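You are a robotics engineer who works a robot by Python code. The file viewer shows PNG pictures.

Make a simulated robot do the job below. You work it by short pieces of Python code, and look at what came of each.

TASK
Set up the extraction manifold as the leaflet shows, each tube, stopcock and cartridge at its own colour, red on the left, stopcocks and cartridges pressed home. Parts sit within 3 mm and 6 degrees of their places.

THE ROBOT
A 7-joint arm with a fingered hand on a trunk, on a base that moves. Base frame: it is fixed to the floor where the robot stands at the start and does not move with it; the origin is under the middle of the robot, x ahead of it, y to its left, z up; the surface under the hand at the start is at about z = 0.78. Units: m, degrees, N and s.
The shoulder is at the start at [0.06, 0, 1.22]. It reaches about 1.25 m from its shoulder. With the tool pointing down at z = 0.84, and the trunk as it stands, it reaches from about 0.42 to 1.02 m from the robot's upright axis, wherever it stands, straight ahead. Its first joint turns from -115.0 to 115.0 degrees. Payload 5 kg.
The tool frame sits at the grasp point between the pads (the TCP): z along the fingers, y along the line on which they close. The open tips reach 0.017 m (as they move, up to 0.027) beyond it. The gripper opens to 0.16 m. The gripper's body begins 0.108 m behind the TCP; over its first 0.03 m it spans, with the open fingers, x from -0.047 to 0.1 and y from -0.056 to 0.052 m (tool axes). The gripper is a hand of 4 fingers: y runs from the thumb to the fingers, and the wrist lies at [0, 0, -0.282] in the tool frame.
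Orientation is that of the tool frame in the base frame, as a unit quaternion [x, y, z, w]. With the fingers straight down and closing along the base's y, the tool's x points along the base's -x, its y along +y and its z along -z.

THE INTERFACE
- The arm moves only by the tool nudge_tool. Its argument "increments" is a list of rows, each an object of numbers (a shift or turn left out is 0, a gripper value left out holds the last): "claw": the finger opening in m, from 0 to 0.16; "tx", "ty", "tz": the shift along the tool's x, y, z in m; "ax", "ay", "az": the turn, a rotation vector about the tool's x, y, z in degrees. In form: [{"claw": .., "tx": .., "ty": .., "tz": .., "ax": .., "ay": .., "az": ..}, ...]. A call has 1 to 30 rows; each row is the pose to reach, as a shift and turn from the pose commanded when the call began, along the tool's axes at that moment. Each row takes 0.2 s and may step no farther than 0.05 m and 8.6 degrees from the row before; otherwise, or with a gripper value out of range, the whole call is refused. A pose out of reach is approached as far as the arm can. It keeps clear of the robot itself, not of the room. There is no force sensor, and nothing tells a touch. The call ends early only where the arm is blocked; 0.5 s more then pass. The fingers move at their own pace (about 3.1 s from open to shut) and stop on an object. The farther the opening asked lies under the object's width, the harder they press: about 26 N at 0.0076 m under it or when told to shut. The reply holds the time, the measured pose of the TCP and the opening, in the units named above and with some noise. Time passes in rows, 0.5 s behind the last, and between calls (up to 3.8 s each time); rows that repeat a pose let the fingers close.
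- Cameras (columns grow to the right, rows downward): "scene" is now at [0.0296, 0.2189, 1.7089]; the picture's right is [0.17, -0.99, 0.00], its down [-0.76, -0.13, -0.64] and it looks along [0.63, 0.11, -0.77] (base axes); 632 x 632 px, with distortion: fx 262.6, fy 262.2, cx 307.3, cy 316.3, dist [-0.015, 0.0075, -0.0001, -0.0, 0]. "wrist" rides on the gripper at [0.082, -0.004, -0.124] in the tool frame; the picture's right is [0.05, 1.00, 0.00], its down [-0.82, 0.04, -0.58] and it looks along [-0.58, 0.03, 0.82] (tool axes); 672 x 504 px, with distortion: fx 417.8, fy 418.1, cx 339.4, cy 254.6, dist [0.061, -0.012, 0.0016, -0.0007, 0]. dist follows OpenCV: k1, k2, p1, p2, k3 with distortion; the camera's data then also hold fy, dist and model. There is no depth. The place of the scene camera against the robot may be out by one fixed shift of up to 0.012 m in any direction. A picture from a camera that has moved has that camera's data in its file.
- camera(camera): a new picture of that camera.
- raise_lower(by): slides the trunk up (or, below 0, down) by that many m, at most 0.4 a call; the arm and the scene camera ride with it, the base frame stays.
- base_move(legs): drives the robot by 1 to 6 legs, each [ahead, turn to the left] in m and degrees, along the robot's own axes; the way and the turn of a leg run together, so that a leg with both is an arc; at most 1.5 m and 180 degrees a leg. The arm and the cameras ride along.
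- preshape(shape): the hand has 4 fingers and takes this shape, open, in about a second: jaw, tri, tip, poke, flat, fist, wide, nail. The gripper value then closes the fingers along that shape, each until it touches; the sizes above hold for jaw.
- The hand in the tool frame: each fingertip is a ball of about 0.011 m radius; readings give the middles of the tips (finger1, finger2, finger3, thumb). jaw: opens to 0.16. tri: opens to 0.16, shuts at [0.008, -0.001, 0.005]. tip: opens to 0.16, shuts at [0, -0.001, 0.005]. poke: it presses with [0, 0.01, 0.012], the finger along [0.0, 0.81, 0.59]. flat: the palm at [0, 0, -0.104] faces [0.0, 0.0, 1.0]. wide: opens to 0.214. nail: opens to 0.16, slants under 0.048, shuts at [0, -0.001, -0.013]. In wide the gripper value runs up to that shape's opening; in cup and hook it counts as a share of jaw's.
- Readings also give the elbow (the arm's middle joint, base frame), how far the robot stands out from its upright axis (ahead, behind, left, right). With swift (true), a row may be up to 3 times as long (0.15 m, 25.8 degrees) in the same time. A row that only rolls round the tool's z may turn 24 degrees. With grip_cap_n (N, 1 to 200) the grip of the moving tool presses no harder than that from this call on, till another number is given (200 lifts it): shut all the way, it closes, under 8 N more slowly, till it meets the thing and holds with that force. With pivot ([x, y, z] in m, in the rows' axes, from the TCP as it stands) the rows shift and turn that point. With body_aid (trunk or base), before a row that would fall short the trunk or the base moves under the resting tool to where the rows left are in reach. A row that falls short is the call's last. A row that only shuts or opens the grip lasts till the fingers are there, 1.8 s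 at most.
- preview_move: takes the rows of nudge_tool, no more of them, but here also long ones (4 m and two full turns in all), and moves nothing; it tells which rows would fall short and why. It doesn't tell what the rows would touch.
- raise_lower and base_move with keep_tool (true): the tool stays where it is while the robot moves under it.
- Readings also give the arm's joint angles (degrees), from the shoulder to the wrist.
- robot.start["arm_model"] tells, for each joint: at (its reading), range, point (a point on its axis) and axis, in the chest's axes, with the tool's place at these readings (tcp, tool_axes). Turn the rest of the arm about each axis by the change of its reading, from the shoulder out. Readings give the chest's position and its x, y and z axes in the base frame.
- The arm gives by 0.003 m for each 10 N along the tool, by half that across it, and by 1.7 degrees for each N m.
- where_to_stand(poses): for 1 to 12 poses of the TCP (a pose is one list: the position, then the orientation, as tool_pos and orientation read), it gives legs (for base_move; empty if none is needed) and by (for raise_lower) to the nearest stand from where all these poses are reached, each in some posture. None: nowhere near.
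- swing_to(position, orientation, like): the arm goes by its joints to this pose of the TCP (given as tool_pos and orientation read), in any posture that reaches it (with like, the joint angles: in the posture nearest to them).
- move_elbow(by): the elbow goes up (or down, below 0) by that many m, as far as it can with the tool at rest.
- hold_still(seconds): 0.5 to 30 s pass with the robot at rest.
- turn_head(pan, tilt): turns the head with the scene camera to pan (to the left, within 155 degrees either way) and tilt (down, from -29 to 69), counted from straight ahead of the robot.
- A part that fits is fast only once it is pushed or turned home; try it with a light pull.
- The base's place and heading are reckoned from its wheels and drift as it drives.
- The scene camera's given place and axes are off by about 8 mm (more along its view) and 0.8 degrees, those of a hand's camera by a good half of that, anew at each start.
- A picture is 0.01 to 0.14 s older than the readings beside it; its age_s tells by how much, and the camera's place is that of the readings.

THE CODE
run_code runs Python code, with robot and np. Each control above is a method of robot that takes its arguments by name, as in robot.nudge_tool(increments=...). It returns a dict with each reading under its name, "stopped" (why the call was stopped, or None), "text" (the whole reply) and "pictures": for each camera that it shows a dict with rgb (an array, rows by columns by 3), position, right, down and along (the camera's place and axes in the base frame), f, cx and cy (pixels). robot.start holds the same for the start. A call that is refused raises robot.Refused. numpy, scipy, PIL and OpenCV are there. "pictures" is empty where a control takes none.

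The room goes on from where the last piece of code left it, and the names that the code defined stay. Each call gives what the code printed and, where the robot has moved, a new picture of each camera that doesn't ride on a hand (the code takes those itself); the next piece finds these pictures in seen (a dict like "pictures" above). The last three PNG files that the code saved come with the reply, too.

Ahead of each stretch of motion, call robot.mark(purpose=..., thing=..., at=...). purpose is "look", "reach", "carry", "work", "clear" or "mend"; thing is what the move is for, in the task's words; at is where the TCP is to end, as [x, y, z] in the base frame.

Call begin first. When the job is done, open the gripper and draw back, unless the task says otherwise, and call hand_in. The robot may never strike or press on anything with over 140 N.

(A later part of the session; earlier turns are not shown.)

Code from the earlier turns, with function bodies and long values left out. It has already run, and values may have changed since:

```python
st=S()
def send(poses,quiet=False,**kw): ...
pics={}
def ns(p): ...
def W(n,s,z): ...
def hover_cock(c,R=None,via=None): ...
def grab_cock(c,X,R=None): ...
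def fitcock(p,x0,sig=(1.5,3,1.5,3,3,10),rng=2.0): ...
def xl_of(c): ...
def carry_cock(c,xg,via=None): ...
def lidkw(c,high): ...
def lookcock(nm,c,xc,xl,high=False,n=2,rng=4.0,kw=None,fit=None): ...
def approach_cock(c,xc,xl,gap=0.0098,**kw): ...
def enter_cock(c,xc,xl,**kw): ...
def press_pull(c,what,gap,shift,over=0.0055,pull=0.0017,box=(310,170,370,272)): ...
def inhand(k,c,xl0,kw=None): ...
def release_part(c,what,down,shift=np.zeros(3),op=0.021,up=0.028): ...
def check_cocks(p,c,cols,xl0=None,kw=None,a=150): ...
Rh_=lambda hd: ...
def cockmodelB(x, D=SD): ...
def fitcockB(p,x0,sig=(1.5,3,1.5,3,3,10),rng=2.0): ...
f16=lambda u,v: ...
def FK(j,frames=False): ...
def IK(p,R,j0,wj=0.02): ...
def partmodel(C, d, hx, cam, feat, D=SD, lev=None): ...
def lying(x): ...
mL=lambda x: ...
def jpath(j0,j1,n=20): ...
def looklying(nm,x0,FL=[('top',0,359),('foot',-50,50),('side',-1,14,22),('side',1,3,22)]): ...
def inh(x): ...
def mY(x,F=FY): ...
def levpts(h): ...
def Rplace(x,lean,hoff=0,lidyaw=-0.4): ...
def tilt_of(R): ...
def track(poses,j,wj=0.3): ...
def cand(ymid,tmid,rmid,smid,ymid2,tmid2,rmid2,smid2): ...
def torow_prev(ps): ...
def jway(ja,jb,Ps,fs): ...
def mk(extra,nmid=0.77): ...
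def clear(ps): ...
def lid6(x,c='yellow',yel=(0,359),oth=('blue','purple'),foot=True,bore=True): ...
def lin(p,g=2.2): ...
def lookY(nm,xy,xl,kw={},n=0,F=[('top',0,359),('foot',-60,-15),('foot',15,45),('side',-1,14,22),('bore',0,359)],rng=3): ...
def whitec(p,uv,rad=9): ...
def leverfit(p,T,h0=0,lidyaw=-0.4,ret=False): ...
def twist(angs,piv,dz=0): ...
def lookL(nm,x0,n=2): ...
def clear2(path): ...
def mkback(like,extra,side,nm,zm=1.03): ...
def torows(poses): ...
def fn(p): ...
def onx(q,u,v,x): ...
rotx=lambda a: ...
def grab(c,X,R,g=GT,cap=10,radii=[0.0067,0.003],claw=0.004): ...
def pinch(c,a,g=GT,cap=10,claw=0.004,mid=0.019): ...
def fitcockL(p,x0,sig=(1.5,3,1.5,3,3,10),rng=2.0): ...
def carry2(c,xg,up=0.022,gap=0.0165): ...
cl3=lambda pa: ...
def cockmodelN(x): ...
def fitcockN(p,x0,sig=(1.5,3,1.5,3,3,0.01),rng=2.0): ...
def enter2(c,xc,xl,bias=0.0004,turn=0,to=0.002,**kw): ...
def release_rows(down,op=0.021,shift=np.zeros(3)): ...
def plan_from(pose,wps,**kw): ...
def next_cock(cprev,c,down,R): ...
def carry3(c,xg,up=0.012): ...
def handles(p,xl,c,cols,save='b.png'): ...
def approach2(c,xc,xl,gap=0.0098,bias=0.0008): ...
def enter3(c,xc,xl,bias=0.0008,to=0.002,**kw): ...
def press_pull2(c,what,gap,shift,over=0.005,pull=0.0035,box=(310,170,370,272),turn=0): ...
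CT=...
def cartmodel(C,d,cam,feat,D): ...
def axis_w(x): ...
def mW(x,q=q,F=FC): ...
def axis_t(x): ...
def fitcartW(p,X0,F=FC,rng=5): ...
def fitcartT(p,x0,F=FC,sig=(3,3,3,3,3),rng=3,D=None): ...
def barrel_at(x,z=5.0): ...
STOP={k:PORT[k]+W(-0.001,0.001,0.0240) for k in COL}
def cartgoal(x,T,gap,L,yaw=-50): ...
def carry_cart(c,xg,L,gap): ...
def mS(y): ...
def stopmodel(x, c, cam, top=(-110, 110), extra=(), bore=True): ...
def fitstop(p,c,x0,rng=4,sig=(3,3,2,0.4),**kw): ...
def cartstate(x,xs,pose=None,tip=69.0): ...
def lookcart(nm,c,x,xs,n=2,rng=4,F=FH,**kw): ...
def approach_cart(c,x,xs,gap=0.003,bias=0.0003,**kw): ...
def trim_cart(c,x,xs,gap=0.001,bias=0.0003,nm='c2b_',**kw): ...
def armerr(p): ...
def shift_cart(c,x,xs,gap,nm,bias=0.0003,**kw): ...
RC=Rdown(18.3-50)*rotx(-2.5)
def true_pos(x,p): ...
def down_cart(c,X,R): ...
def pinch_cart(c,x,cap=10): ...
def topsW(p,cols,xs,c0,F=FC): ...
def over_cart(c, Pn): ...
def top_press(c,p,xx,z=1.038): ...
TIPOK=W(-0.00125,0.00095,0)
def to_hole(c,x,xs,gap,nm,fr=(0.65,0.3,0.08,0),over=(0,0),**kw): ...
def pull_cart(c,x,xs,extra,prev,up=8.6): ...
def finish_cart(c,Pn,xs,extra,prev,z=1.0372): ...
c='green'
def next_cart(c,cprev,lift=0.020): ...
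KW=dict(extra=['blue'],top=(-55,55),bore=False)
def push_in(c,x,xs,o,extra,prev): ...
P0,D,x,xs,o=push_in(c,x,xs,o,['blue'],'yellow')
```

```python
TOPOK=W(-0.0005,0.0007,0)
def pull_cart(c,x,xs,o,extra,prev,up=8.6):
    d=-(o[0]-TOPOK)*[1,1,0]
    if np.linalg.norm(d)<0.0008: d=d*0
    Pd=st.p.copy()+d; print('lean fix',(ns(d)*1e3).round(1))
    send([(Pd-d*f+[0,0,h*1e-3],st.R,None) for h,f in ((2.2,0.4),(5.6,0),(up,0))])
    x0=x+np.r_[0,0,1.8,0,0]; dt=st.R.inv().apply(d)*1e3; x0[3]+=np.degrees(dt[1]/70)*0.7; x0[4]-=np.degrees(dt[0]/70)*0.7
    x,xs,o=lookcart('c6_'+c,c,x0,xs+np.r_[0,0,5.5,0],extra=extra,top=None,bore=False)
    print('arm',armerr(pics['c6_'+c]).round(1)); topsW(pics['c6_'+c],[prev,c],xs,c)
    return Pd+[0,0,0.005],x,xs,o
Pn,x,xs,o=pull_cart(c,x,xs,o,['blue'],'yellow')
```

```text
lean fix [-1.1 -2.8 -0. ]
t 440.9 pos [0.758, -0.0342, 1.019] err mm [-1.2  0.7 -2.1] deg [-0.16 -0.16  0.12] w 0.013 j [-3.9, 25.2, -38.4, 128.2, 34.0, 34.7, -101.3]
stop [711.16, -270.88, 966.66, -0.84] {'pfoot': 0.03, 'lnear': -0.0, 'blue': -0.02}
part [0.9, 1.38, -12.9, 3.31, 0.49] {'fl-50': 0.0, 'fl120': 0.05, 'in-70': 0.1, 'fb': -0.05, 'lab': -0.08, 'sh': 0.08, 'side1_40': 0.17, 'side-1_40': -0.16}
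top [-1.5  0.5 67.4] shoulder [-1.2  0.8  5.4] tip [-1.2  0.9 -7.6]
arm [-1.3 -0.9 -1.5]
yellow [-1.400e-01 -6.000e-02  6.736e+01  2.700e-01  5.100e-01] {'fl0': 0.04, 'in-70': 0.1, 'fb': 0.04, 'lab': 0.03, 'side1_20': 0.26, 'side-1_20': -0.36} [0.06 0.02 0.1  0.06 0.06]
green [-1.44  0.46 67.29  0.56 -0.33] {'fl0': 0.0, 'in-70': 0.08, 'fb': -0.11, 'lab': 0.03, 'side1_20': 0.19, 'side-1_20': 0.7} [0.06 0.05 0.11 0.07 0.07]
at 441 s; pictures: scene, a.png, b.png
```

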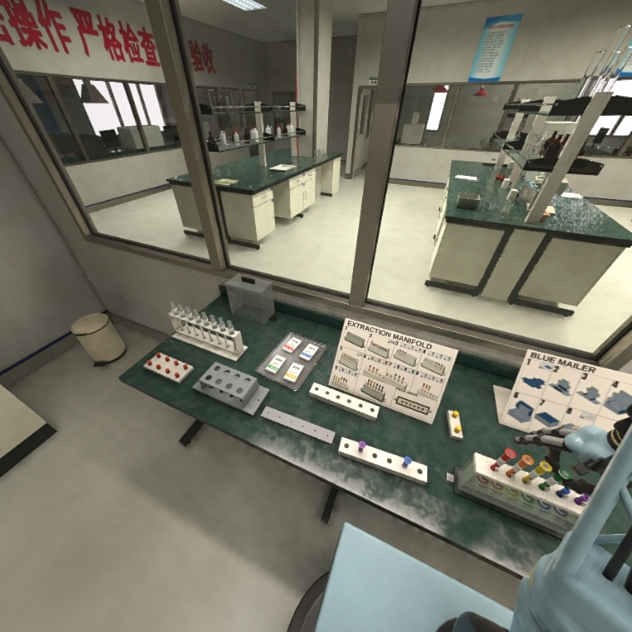

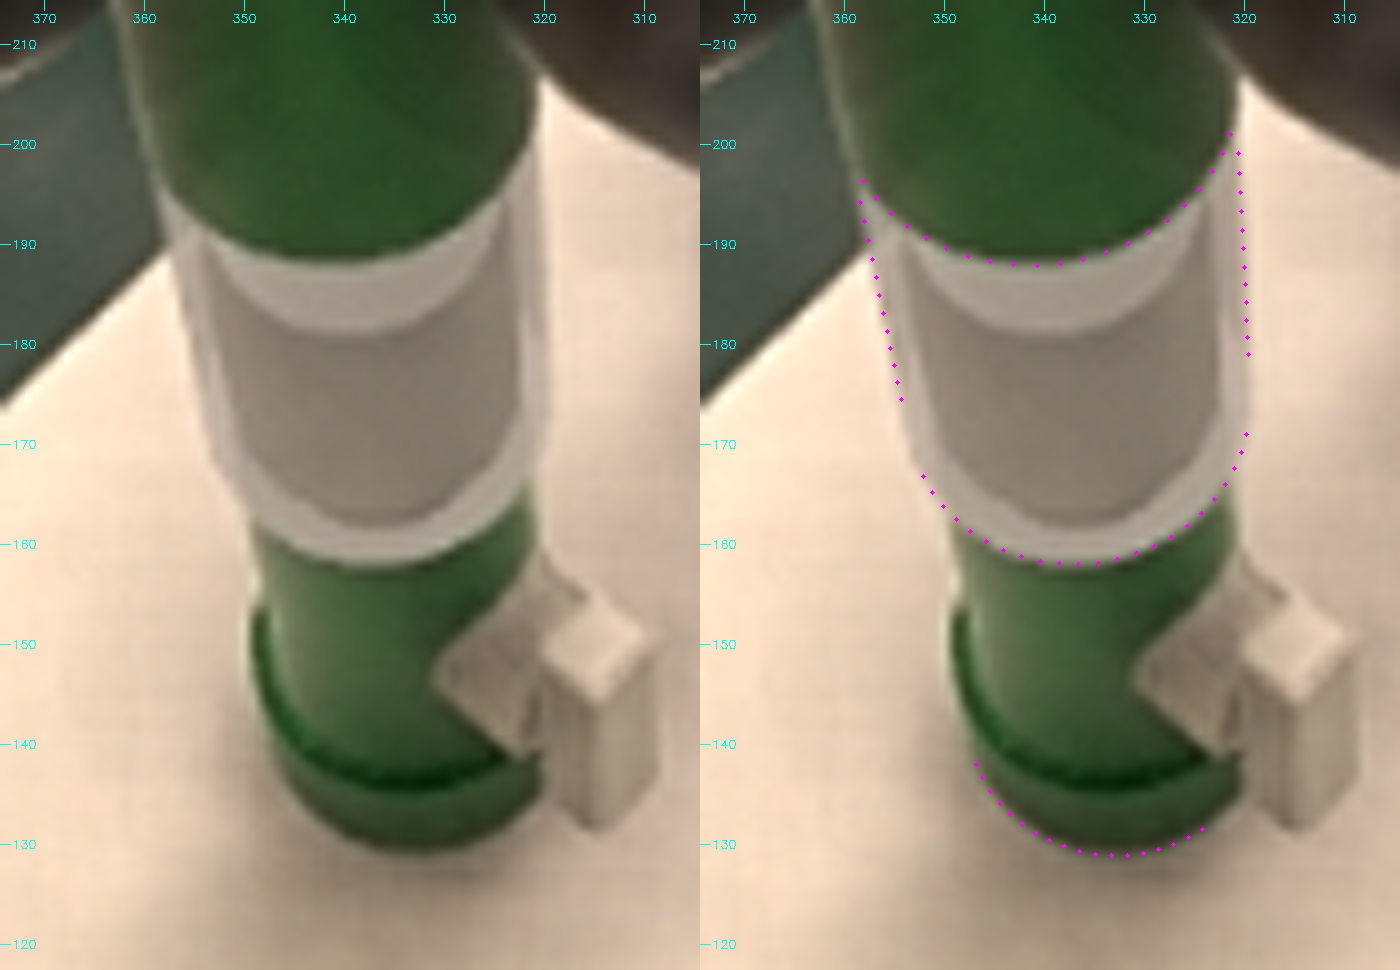

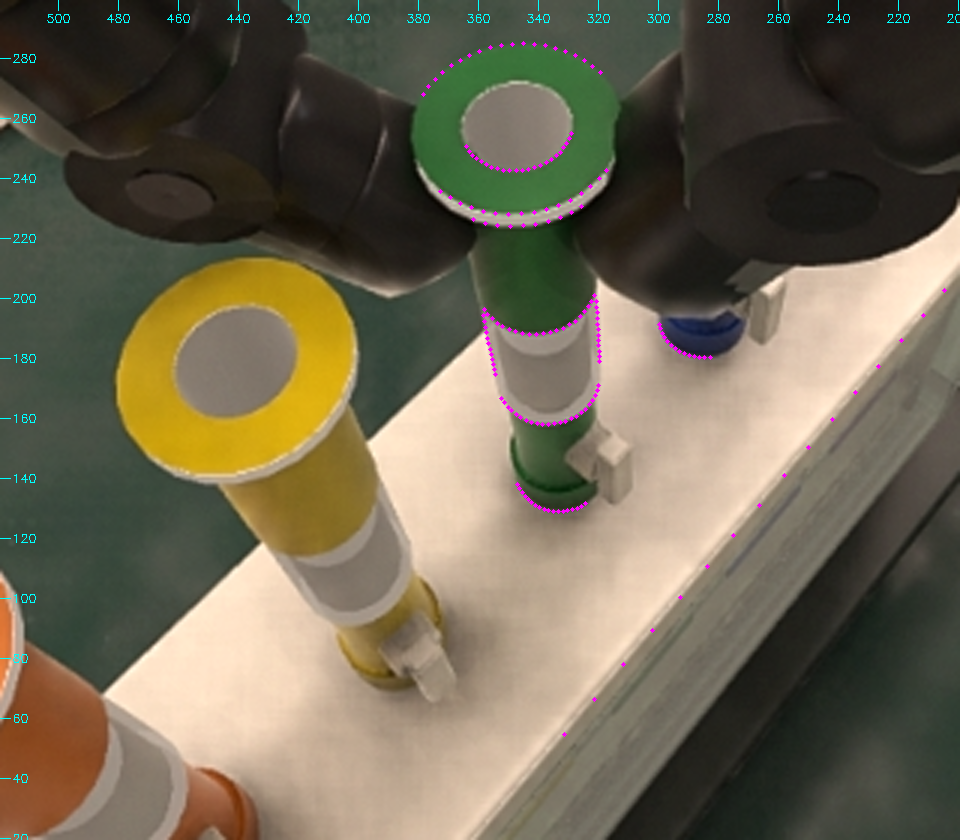

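```python
xs2=finish_cart(c,Pn+W(0.0005,0.0002,0),xs,['blue'],'yellow',z=1.0375)
```

```text
t 445.2 pos [0.7597, -0.0347, 1.0549] err mm [ 0.1 -0.2  0.4] deg [-0.16 -0.16  0.12] w 0.0 j [-6.6, 21.9, -41.2, 127.1, 29.1, 38.1, -96.7]
[[0.03, 0.1213, -0.0107], [-0.0001, 0.008, 0.0074], [-0.03, 0.1246, -0.0155], [-0.0003, -0.0124, 0.0054]]
[709.55, -270.73, 1032.4, 0.89, 0.54] {'fl-60': -0.06, 'fb': 0.1, 'lab': 0.01}
in tool [ 0.8 -1.7 22.6] arm [ 0.8 -1.4 -2.1]
shift [-0.5 -0.2 -0. ]
t 446.5 pos [0.7582, -0.034, 1.0425] err mm [-1.   0.8  5. ] deg [-0.05 -0.19  0.12] w 0.0 j [-6.2, 23.2, -41.0, 127.5, 31.4, 37.2, -98.8]
[[0.0299, 0.0989, 0.0029], [0.0001, 0.0064, 0.0047], [-0.0301, 0.0989, 0.003], [-0.0001, -0.0114, 0.0044]]
arm [ 0.  -0.4  3.4]
[710.13, -271.43, 958.11, -0.6] {'pfoot': 0.03, 'lnear': -0.01, 'blue': -0.04}
at 446 s; pictures: scene, a.png, b.png
```

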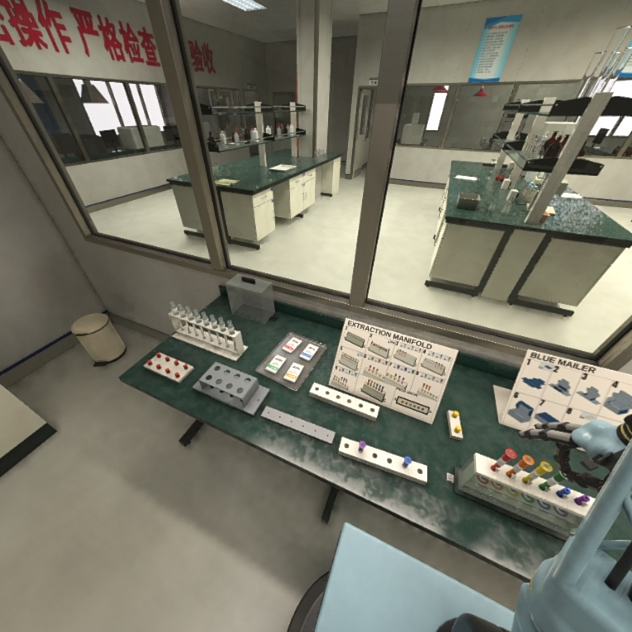

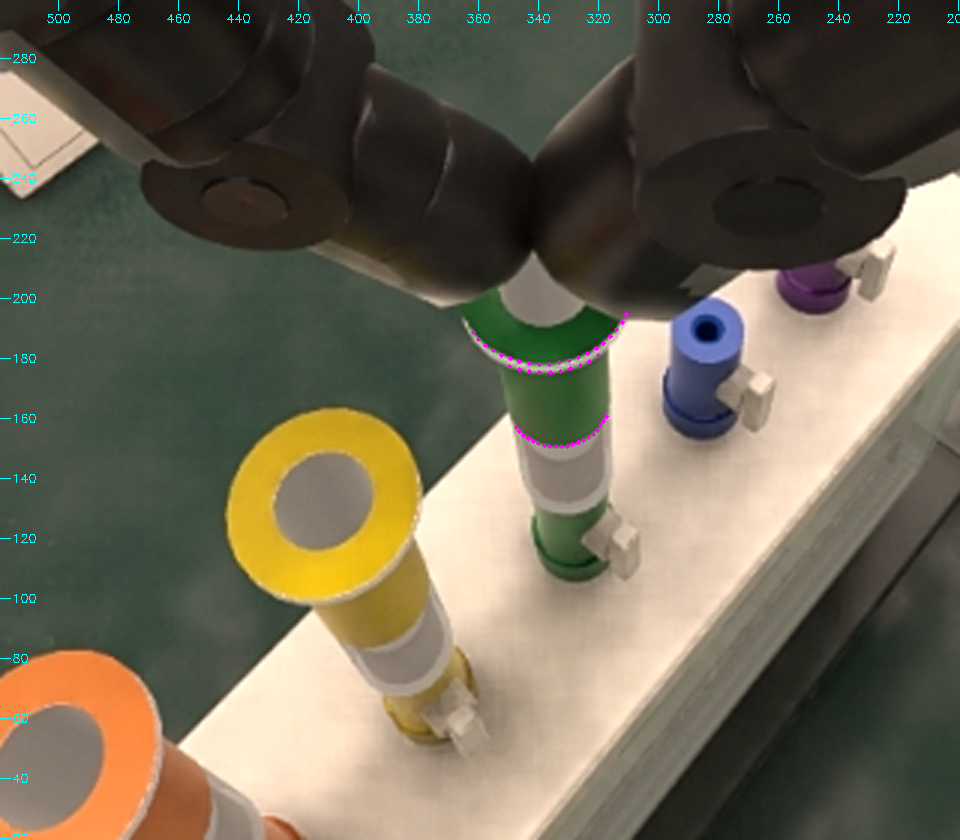

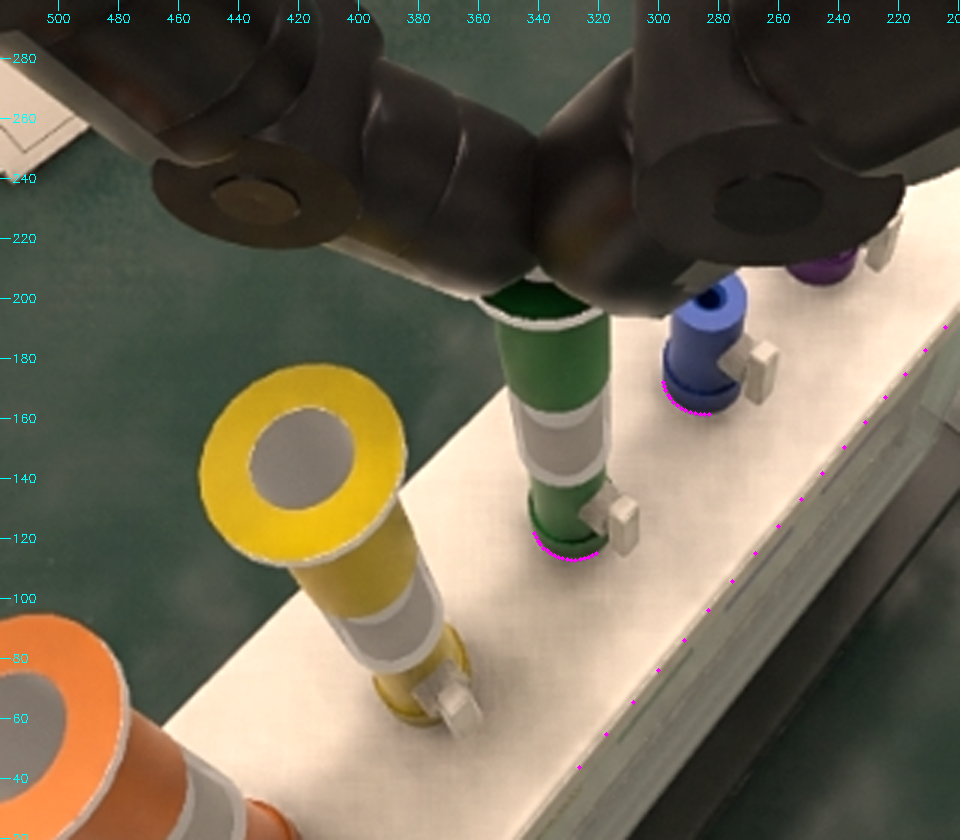

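```python
c='blue'; CT['blue']=W(0.6763,0.0560,0.861)
xw,p=next_cart(c,'green')
X=true_pos(xw,p); print((ns(X)*1e3).round(1))
```

```text
13 every row is in reach [[710.0, -272.0, 1045.0], [709.0, -267.0, 1057.0], [701.0, -231.0, 1065.0]]
t 449.5 pos [0.6238, 0.2647, 0.8818] err mm [-1.7  0.3 -2.7] deg [-0.11  0.02  0.12] w 0.0357 j [-22.1, 33.4, -10.4, 139.8, 52.8, 8.5, -79.7]
[676.76, 54.71, 864.43, 0.56, 0.26] {'fl0': -0.02, 'in-70': 0.0, 'fb': 0.06, 'lab': -0.01, 'side1_20': 0.01, 'side-1_20': 0.06} arm [-1.   1.7 -2.6]
[675.9  55.5 862.8]
at 450 s; pictures: scene, a.png, b.png
```

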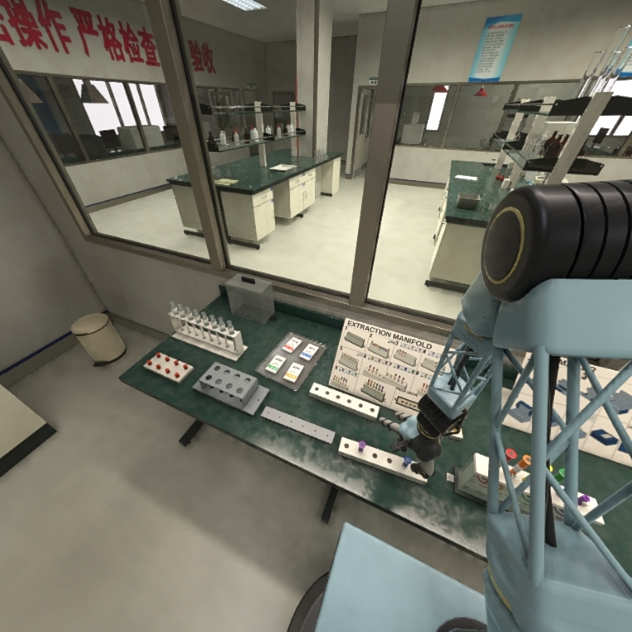

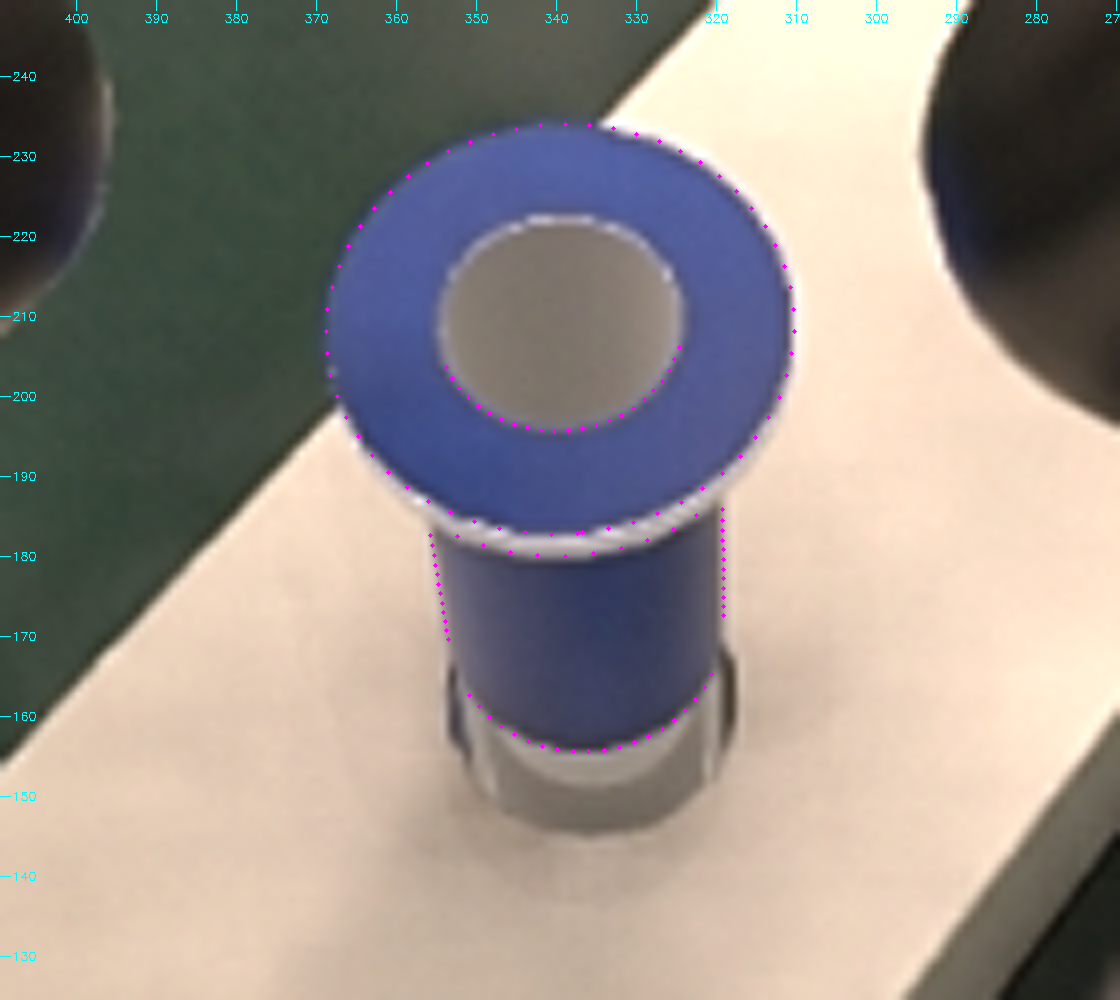

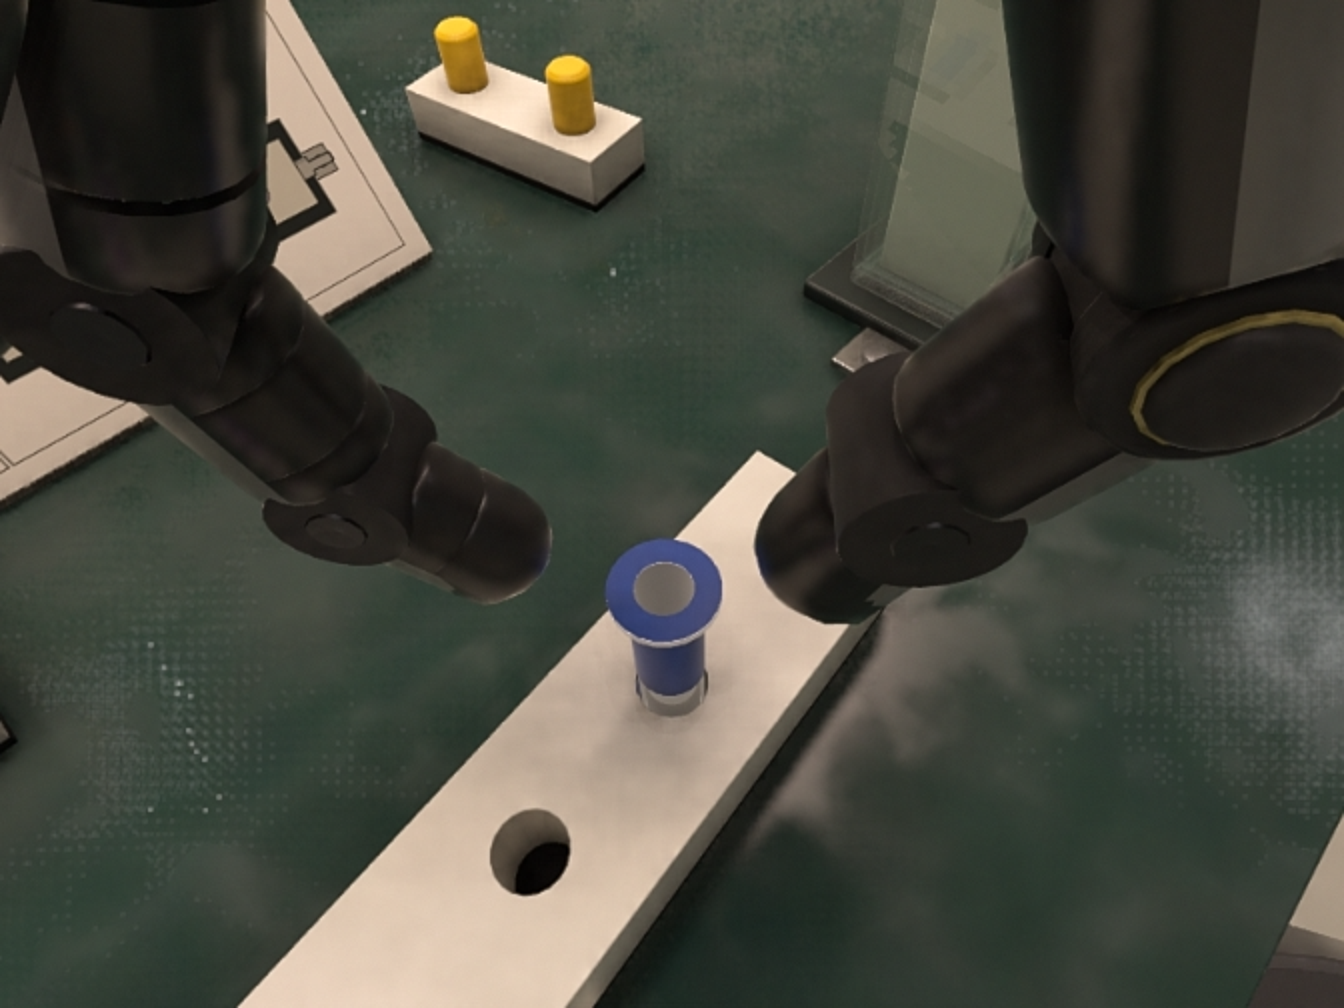

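```python
xa=down_cart(c,X,RC)
xg=pinch_cart(c,xa)
```

```text
t 450.8 pos [0.6242, 0.2641, 0.8499] err mm [-1.1  0.3 -1.3] deg [-0.16  0.28  0.02] w 0.0357 j [-13.2, 37.6, -0.9, 139.1, 54.4, 2.2, -82.8]
[  1.05   1.18 -11.44   2.48   0.48] [1.19 0.46 5.  ] {'fl0': 0.01, 'in-70': 0.03, 'fb': 0.0, 'lab': -0.01, 'side1_22': 0.03, 'side-1_22': -0.03}
t 452.7 pos [0.6255, 0.264, 0.8508] err mm [-0.1  0.2 -0.4] deg [-0.16  0.28  0.02] w 0.0127 j [-13.1, 37.4, -1.0, 139.2, 54.3, 2.3, -82.8]
[[0.0295, 0.1103, -0.0032], [-0.0004, 0.0147, 0.007], [-0.0303, 0.1116, -0.0049], [-0.0001, -0.0178, 0.0041]]
[  2.07   1.16 -11.71   3.55   0.2 ] [2.12 0.13 5.  ] {'fl-50': 0.0, 'fl120': -0.01, 'in-70': 0.05, 'fb': -0.11, 'lab': -0.04} [0.08 0.02 0.13 0.08 0.06]
at 453 s; pictures: scene, a.png
```

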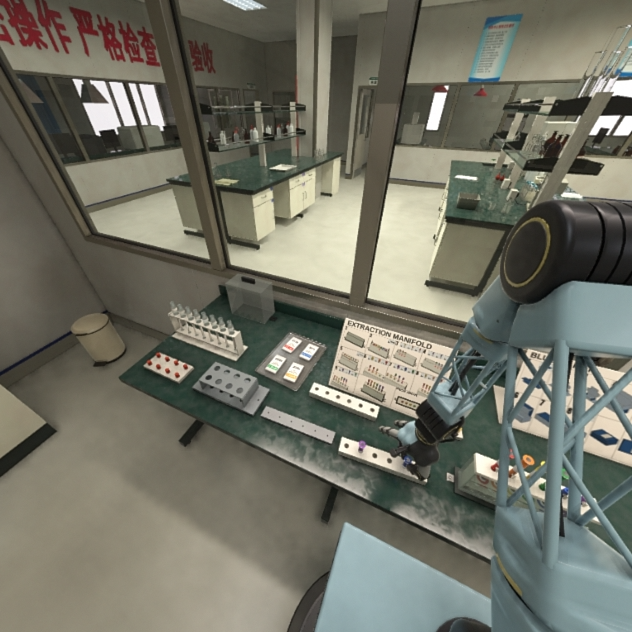

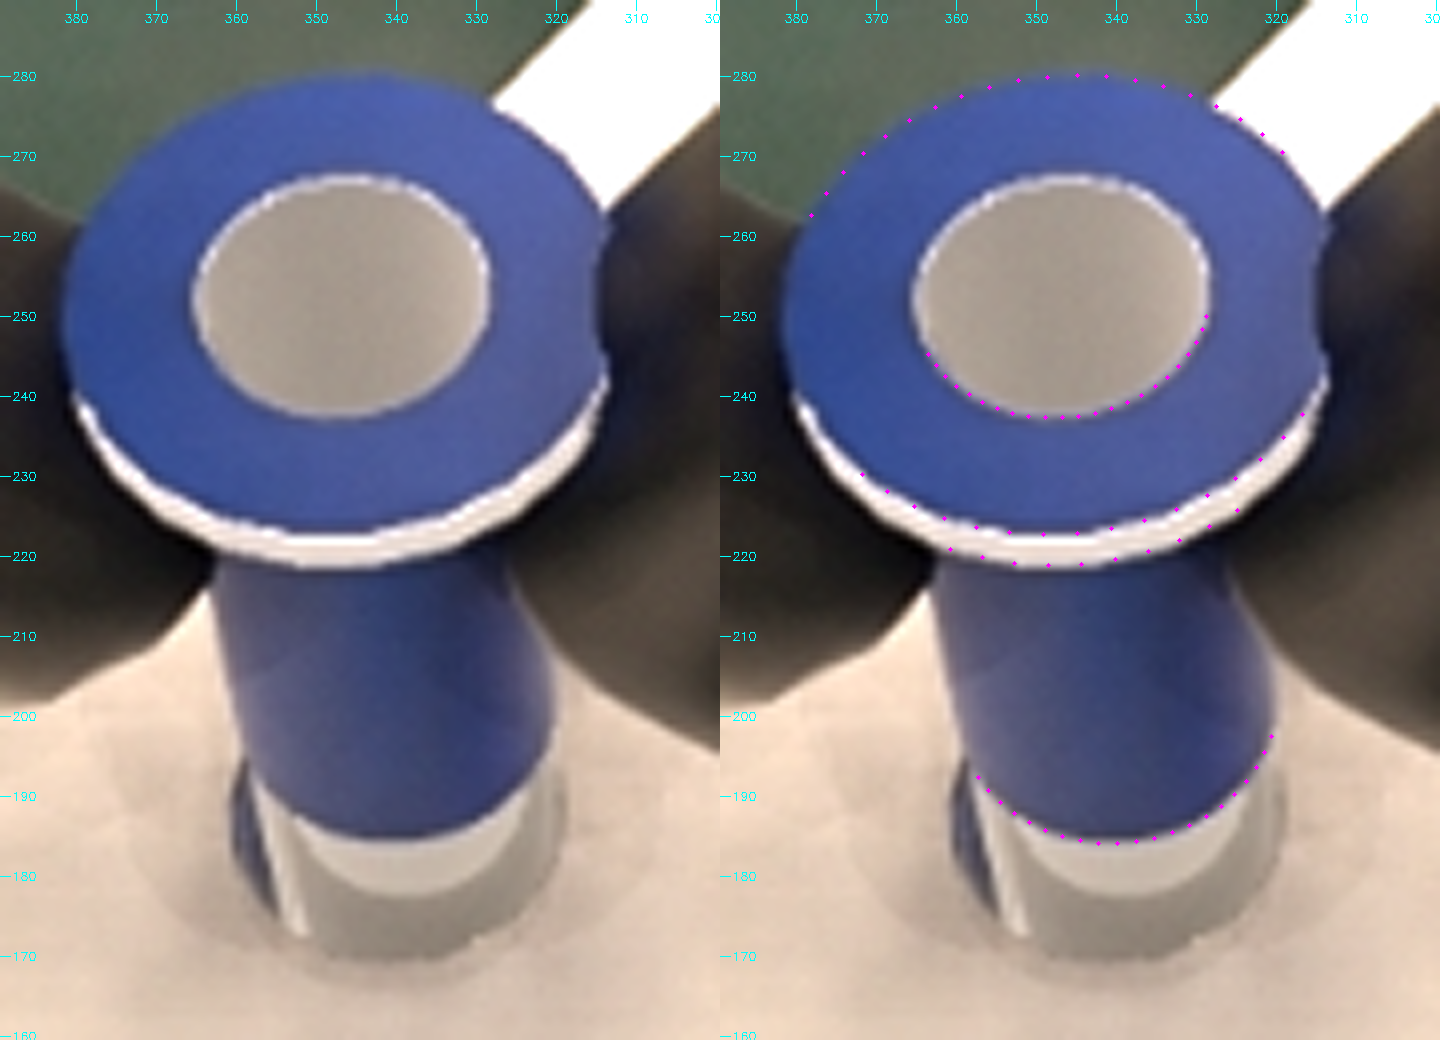

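```python
STOP['blue']=W(0.7097,-0.3072,0.963)
xe,p=carry_cart(c,xg,0.075,0.010)
xs=np.r_[711,-308.6,963,-0.75]
x,xs,o=lookcart('c1_'+c,c,xe,xs,n=1,rng=6,extra=['purple'])
print('arm',armerr(pics['c1_'+c]).round(1))
```

```text
17 every row is in reach
t 456.6 pos [0.7699, -0.0709, 1.0341] err mm [-1.9 -0.6 -2.1] deg [-0.14  0.06 -0.13] w 0.0126 j [-2.3, 26.0, -41.2, 124.8, 33.0, 38.8, -102.9]
[[0.0307, 0.0951, 0.004], [-0.0004, 0.0147, 0.007], [-0.0301, 0.0951, 0.0042], [-0.0001, -0.0178, 0.0041]]
stop [710.75, -311.08, 963.68, -0.26] {'top': 0.21, 'csk': -0.08, 'pfoot': 0.06, 'lnear': -0.06, 'purple': -0.09}
part [1.91, 1.25, -11.8, 4.08, 0.43] {'fl-50': 0.03, 'fl120': 0.05, 'in-70': 0.06, 'fb': -0.07, 'lab': -0.06, 'sh': 0.04, 'side1_40': 0.09, 'side-1_40': -0.15}
top [-0.9  3.8 84.4] shoulder [-1.5  3.6 22.4] tip [-1.6  3.6  9.4]
arm [-1.   0.3 -1.6]
at 457 s; pictures: scene, a.png, b.png
```

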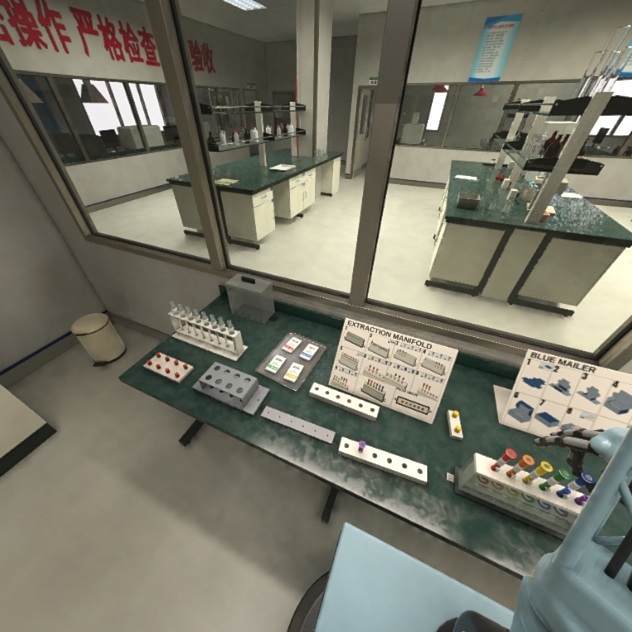

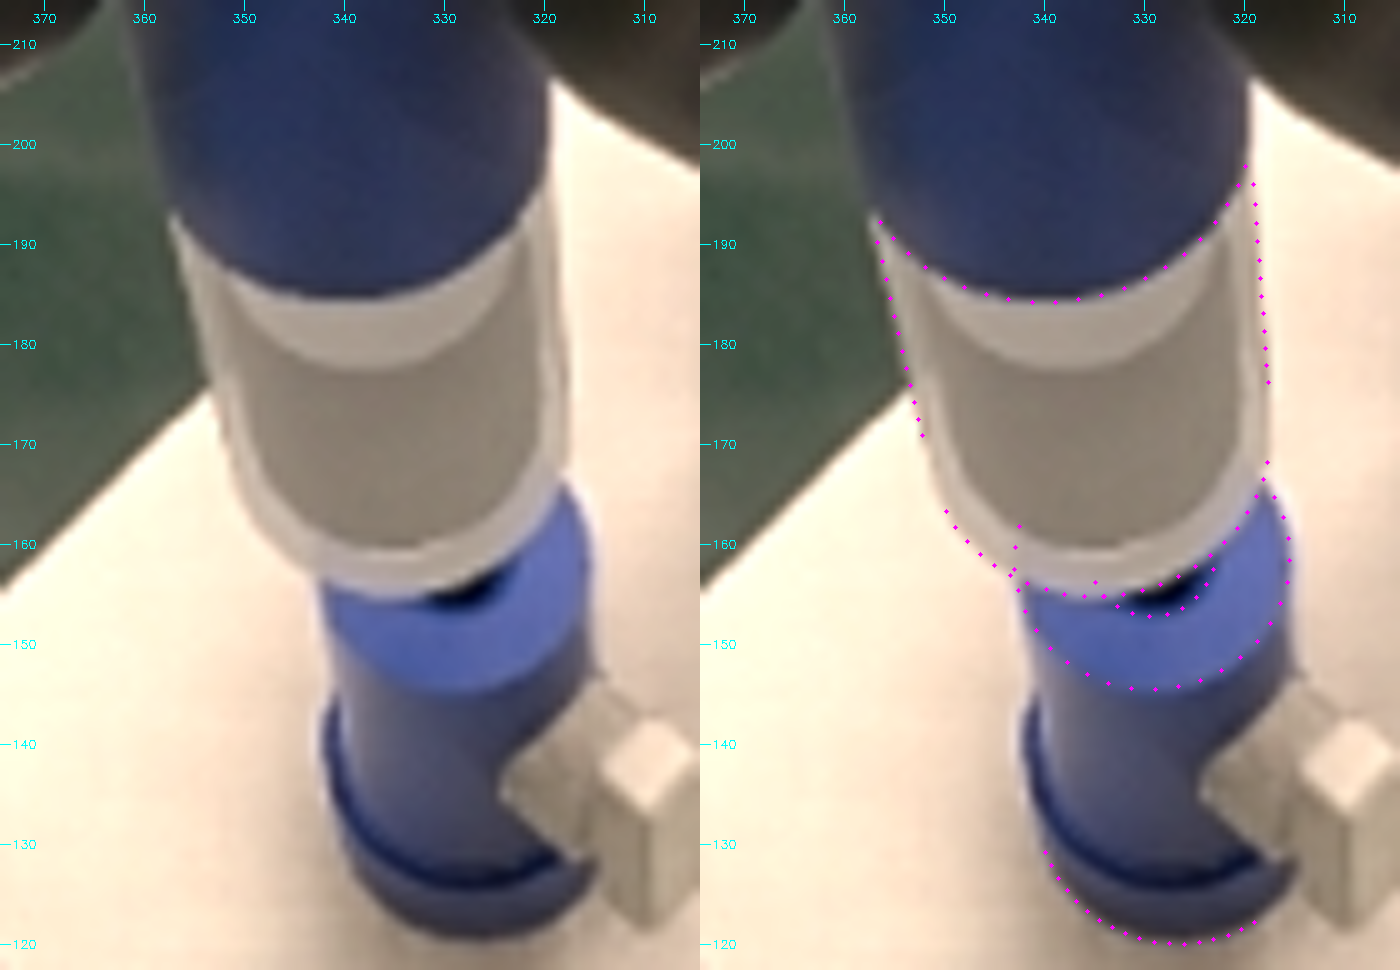

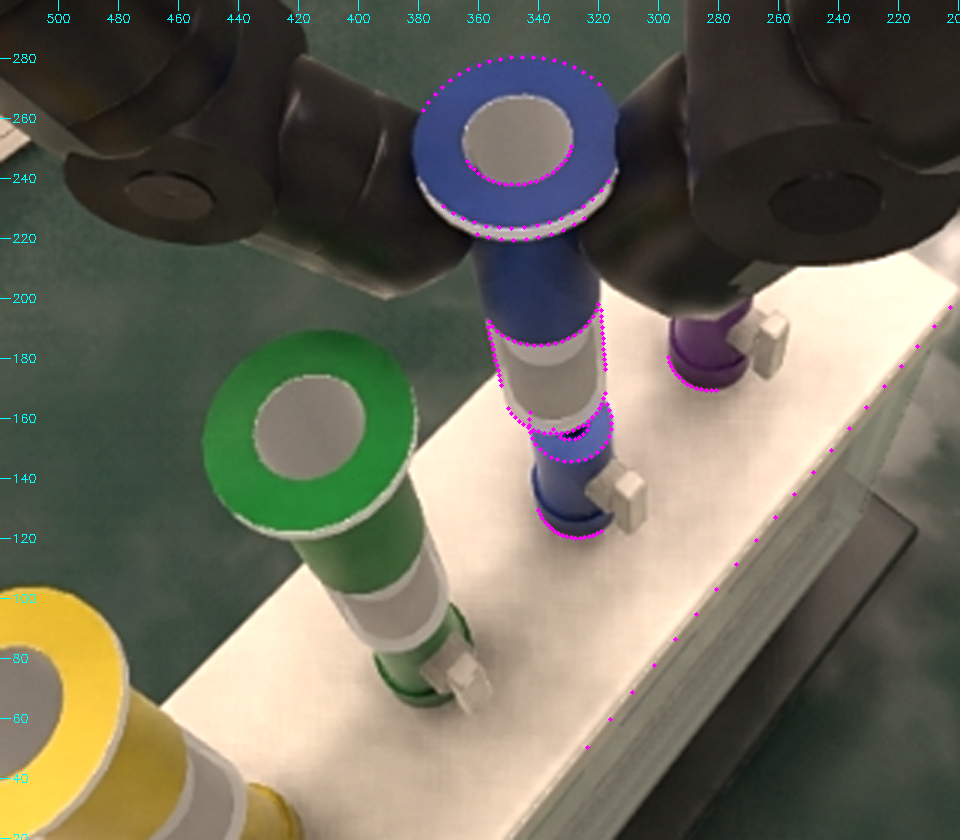

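```python
topsW(pics['c1_'+c],['green'],xs,c)
KW=dict(extra=['purple'],top=(-55,55),bore=False)
x,xs,o=to_hole(c,x,xs,0.0016,'c2_',over=(0,0.8),**KW)
```

```text
green [-1.030e+00 -6.000e-02  6.857e+01  4.800e-01  1.800e-01] {'fl0': 0.06, 'in-70': -0.0, 'fb': -0.04, 'lab': 0.05, 'side1_20': 0.42, 'side-1_20': -0.26} [0.05 0.02 0.12 0.06 0.06]
top [-0.9  3.8 84.4] shoulder [-1.5  3.6 22.4] tip [-1.6  3.6  9.4]
t 457.5 pos [0.7708, -0.0714, 1.0258] err mm [-2.   0.5 -2.6] deg [-0.14  0.06 -0.13] w 0.0126 j [-1.2, 26.8, -40.2, 124.8, 33.9, 38.1, -104.0]
stop [710.85, -309.88, 963.82, -0.27] {'top': 0.11, 'pfoot': 0.0, 'lnear': -0.02, 'purple': -0.15}
part [1.9, 1.25, -11.79, 4.07, 0.46] {'fl-50': 0.02, 'fl120': 0.05, 'in-70': 0.06, 'fb': -0.08, 'lab': -0.05, 'sh': 0.05, 'side1_40': 0.14, 'side-1_40': -0.18}
top [-0.6  0.8 76.5] shoulder [-1.2  0.6 14.5] tip [-1.3  0.6  1.5]
arm [-0.3  1.2 -1.8] miss [-0.1 -0.4  1.5]
at 458 s; pictures: scene, a.png, b.png
```

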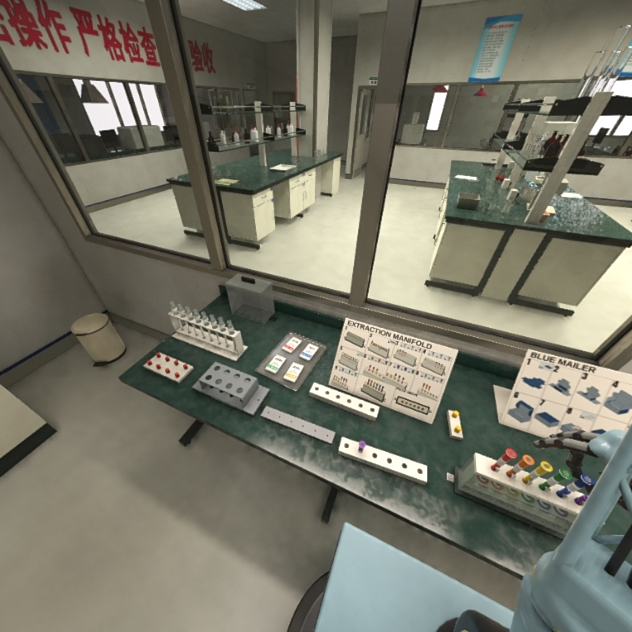

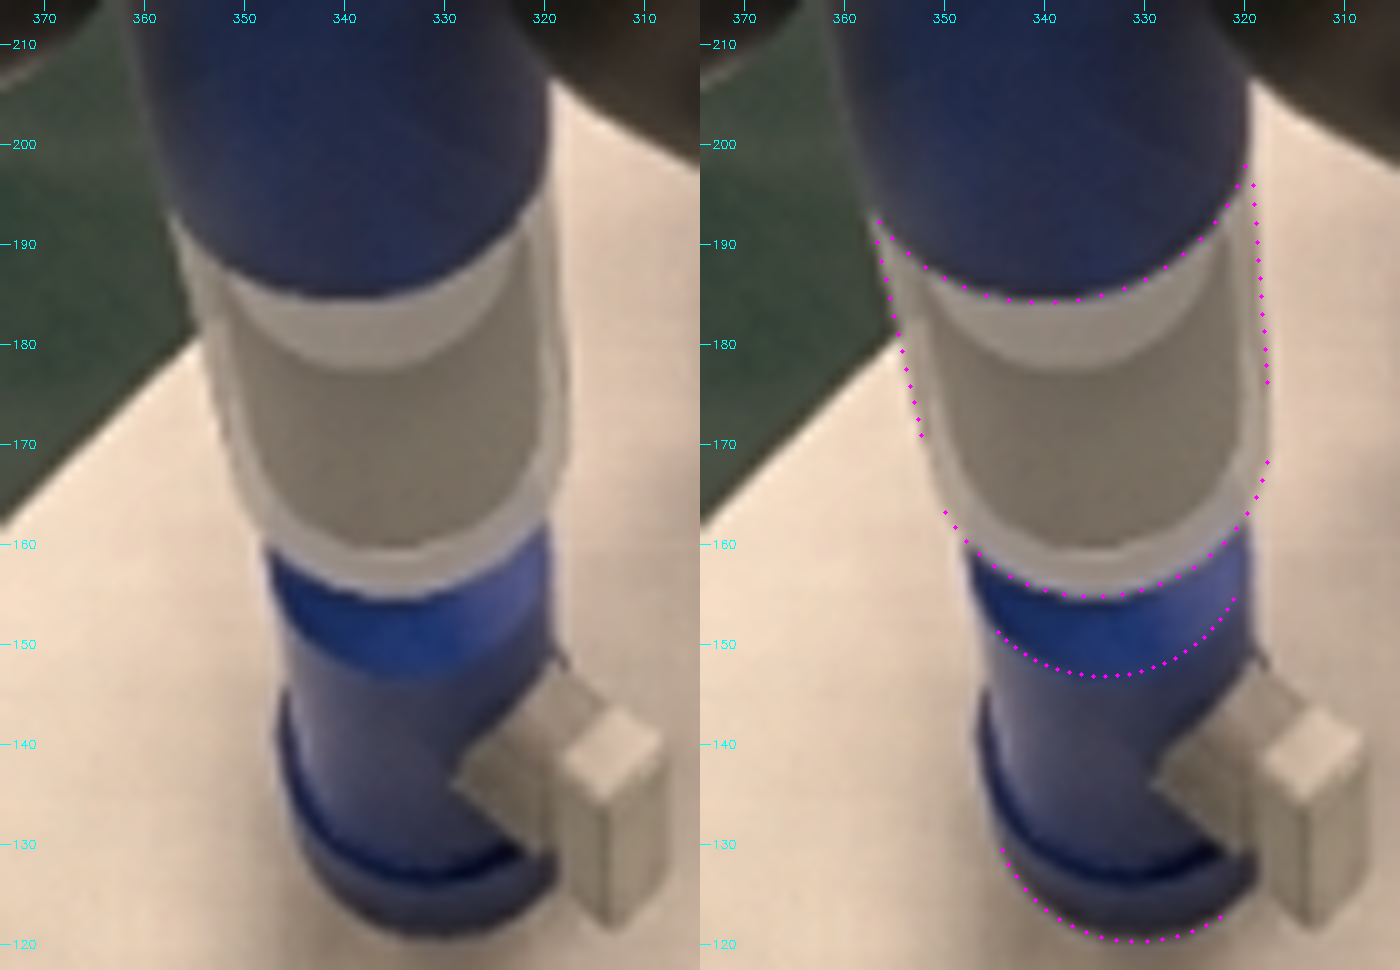

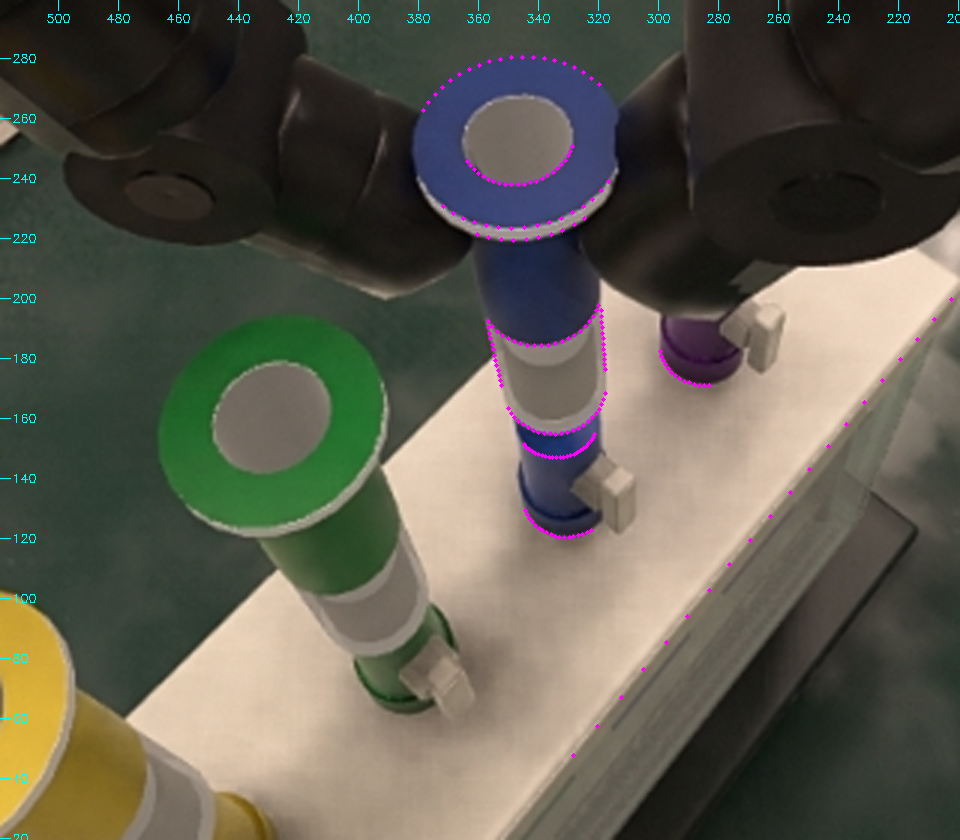

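```python
P0,D,x,xs,o=push_in(c,x,xs,o,['purple'],'green')
```

```text
t 459.2 pos [0.7711, -0.0718, 1.0166] err mm [-1.6 -0.2  2.2] deg [-0.31 -0.13 -0.25] w 0.0127 j [-0.2, 27.6, -39.1, 125.1, 35.1, 36.9, -105.0]
stop [711.05, -309.71, 960.29, -0.31] {'pfoot': 0.02, 'lnear': -0.0, 'purple': -0.01}
part [1.99, 1.46, -13.29, 3.98, 0.29] {'fl-50': 0.07, 'fl120': 0.0, 'in-70': 0.05, 'fb': -0.02, 'lab': -0.1, 'sh': 0.05, 'side1_40': 0.16, 'side-1_40': -0.11}
top [-0.7  1.1 67.4] shoulder [-1.1  0.9  5.4] tip [-1.2  0.8 -7.6]
arm [-0.3 -0.3  3. ]
green [-0.6  -0.34 67.93  0.5   0.51] {'fl0': 0.09, 'in-70': 0.04, 'fb': -0.0, 'lab': 0.07, 'side1_20': 0.36, 'side-1_20': -0.37} [0.05 0.02 0.1  0.06 0.05]
blue [-6.60e-01  1.09e+00  6.74e+01  4.00e-02  3.40e-01] {'fl0': 0.01, 'in-70': 0.02, 'fb': -0.07, 'lab': -0.05, 'side1_20': 0.16, 'side-1_20': 0.26} [0.06 0.05 0.11 0.07 0.06]
at 459 s; pictures: scene, a.png, b.png
```

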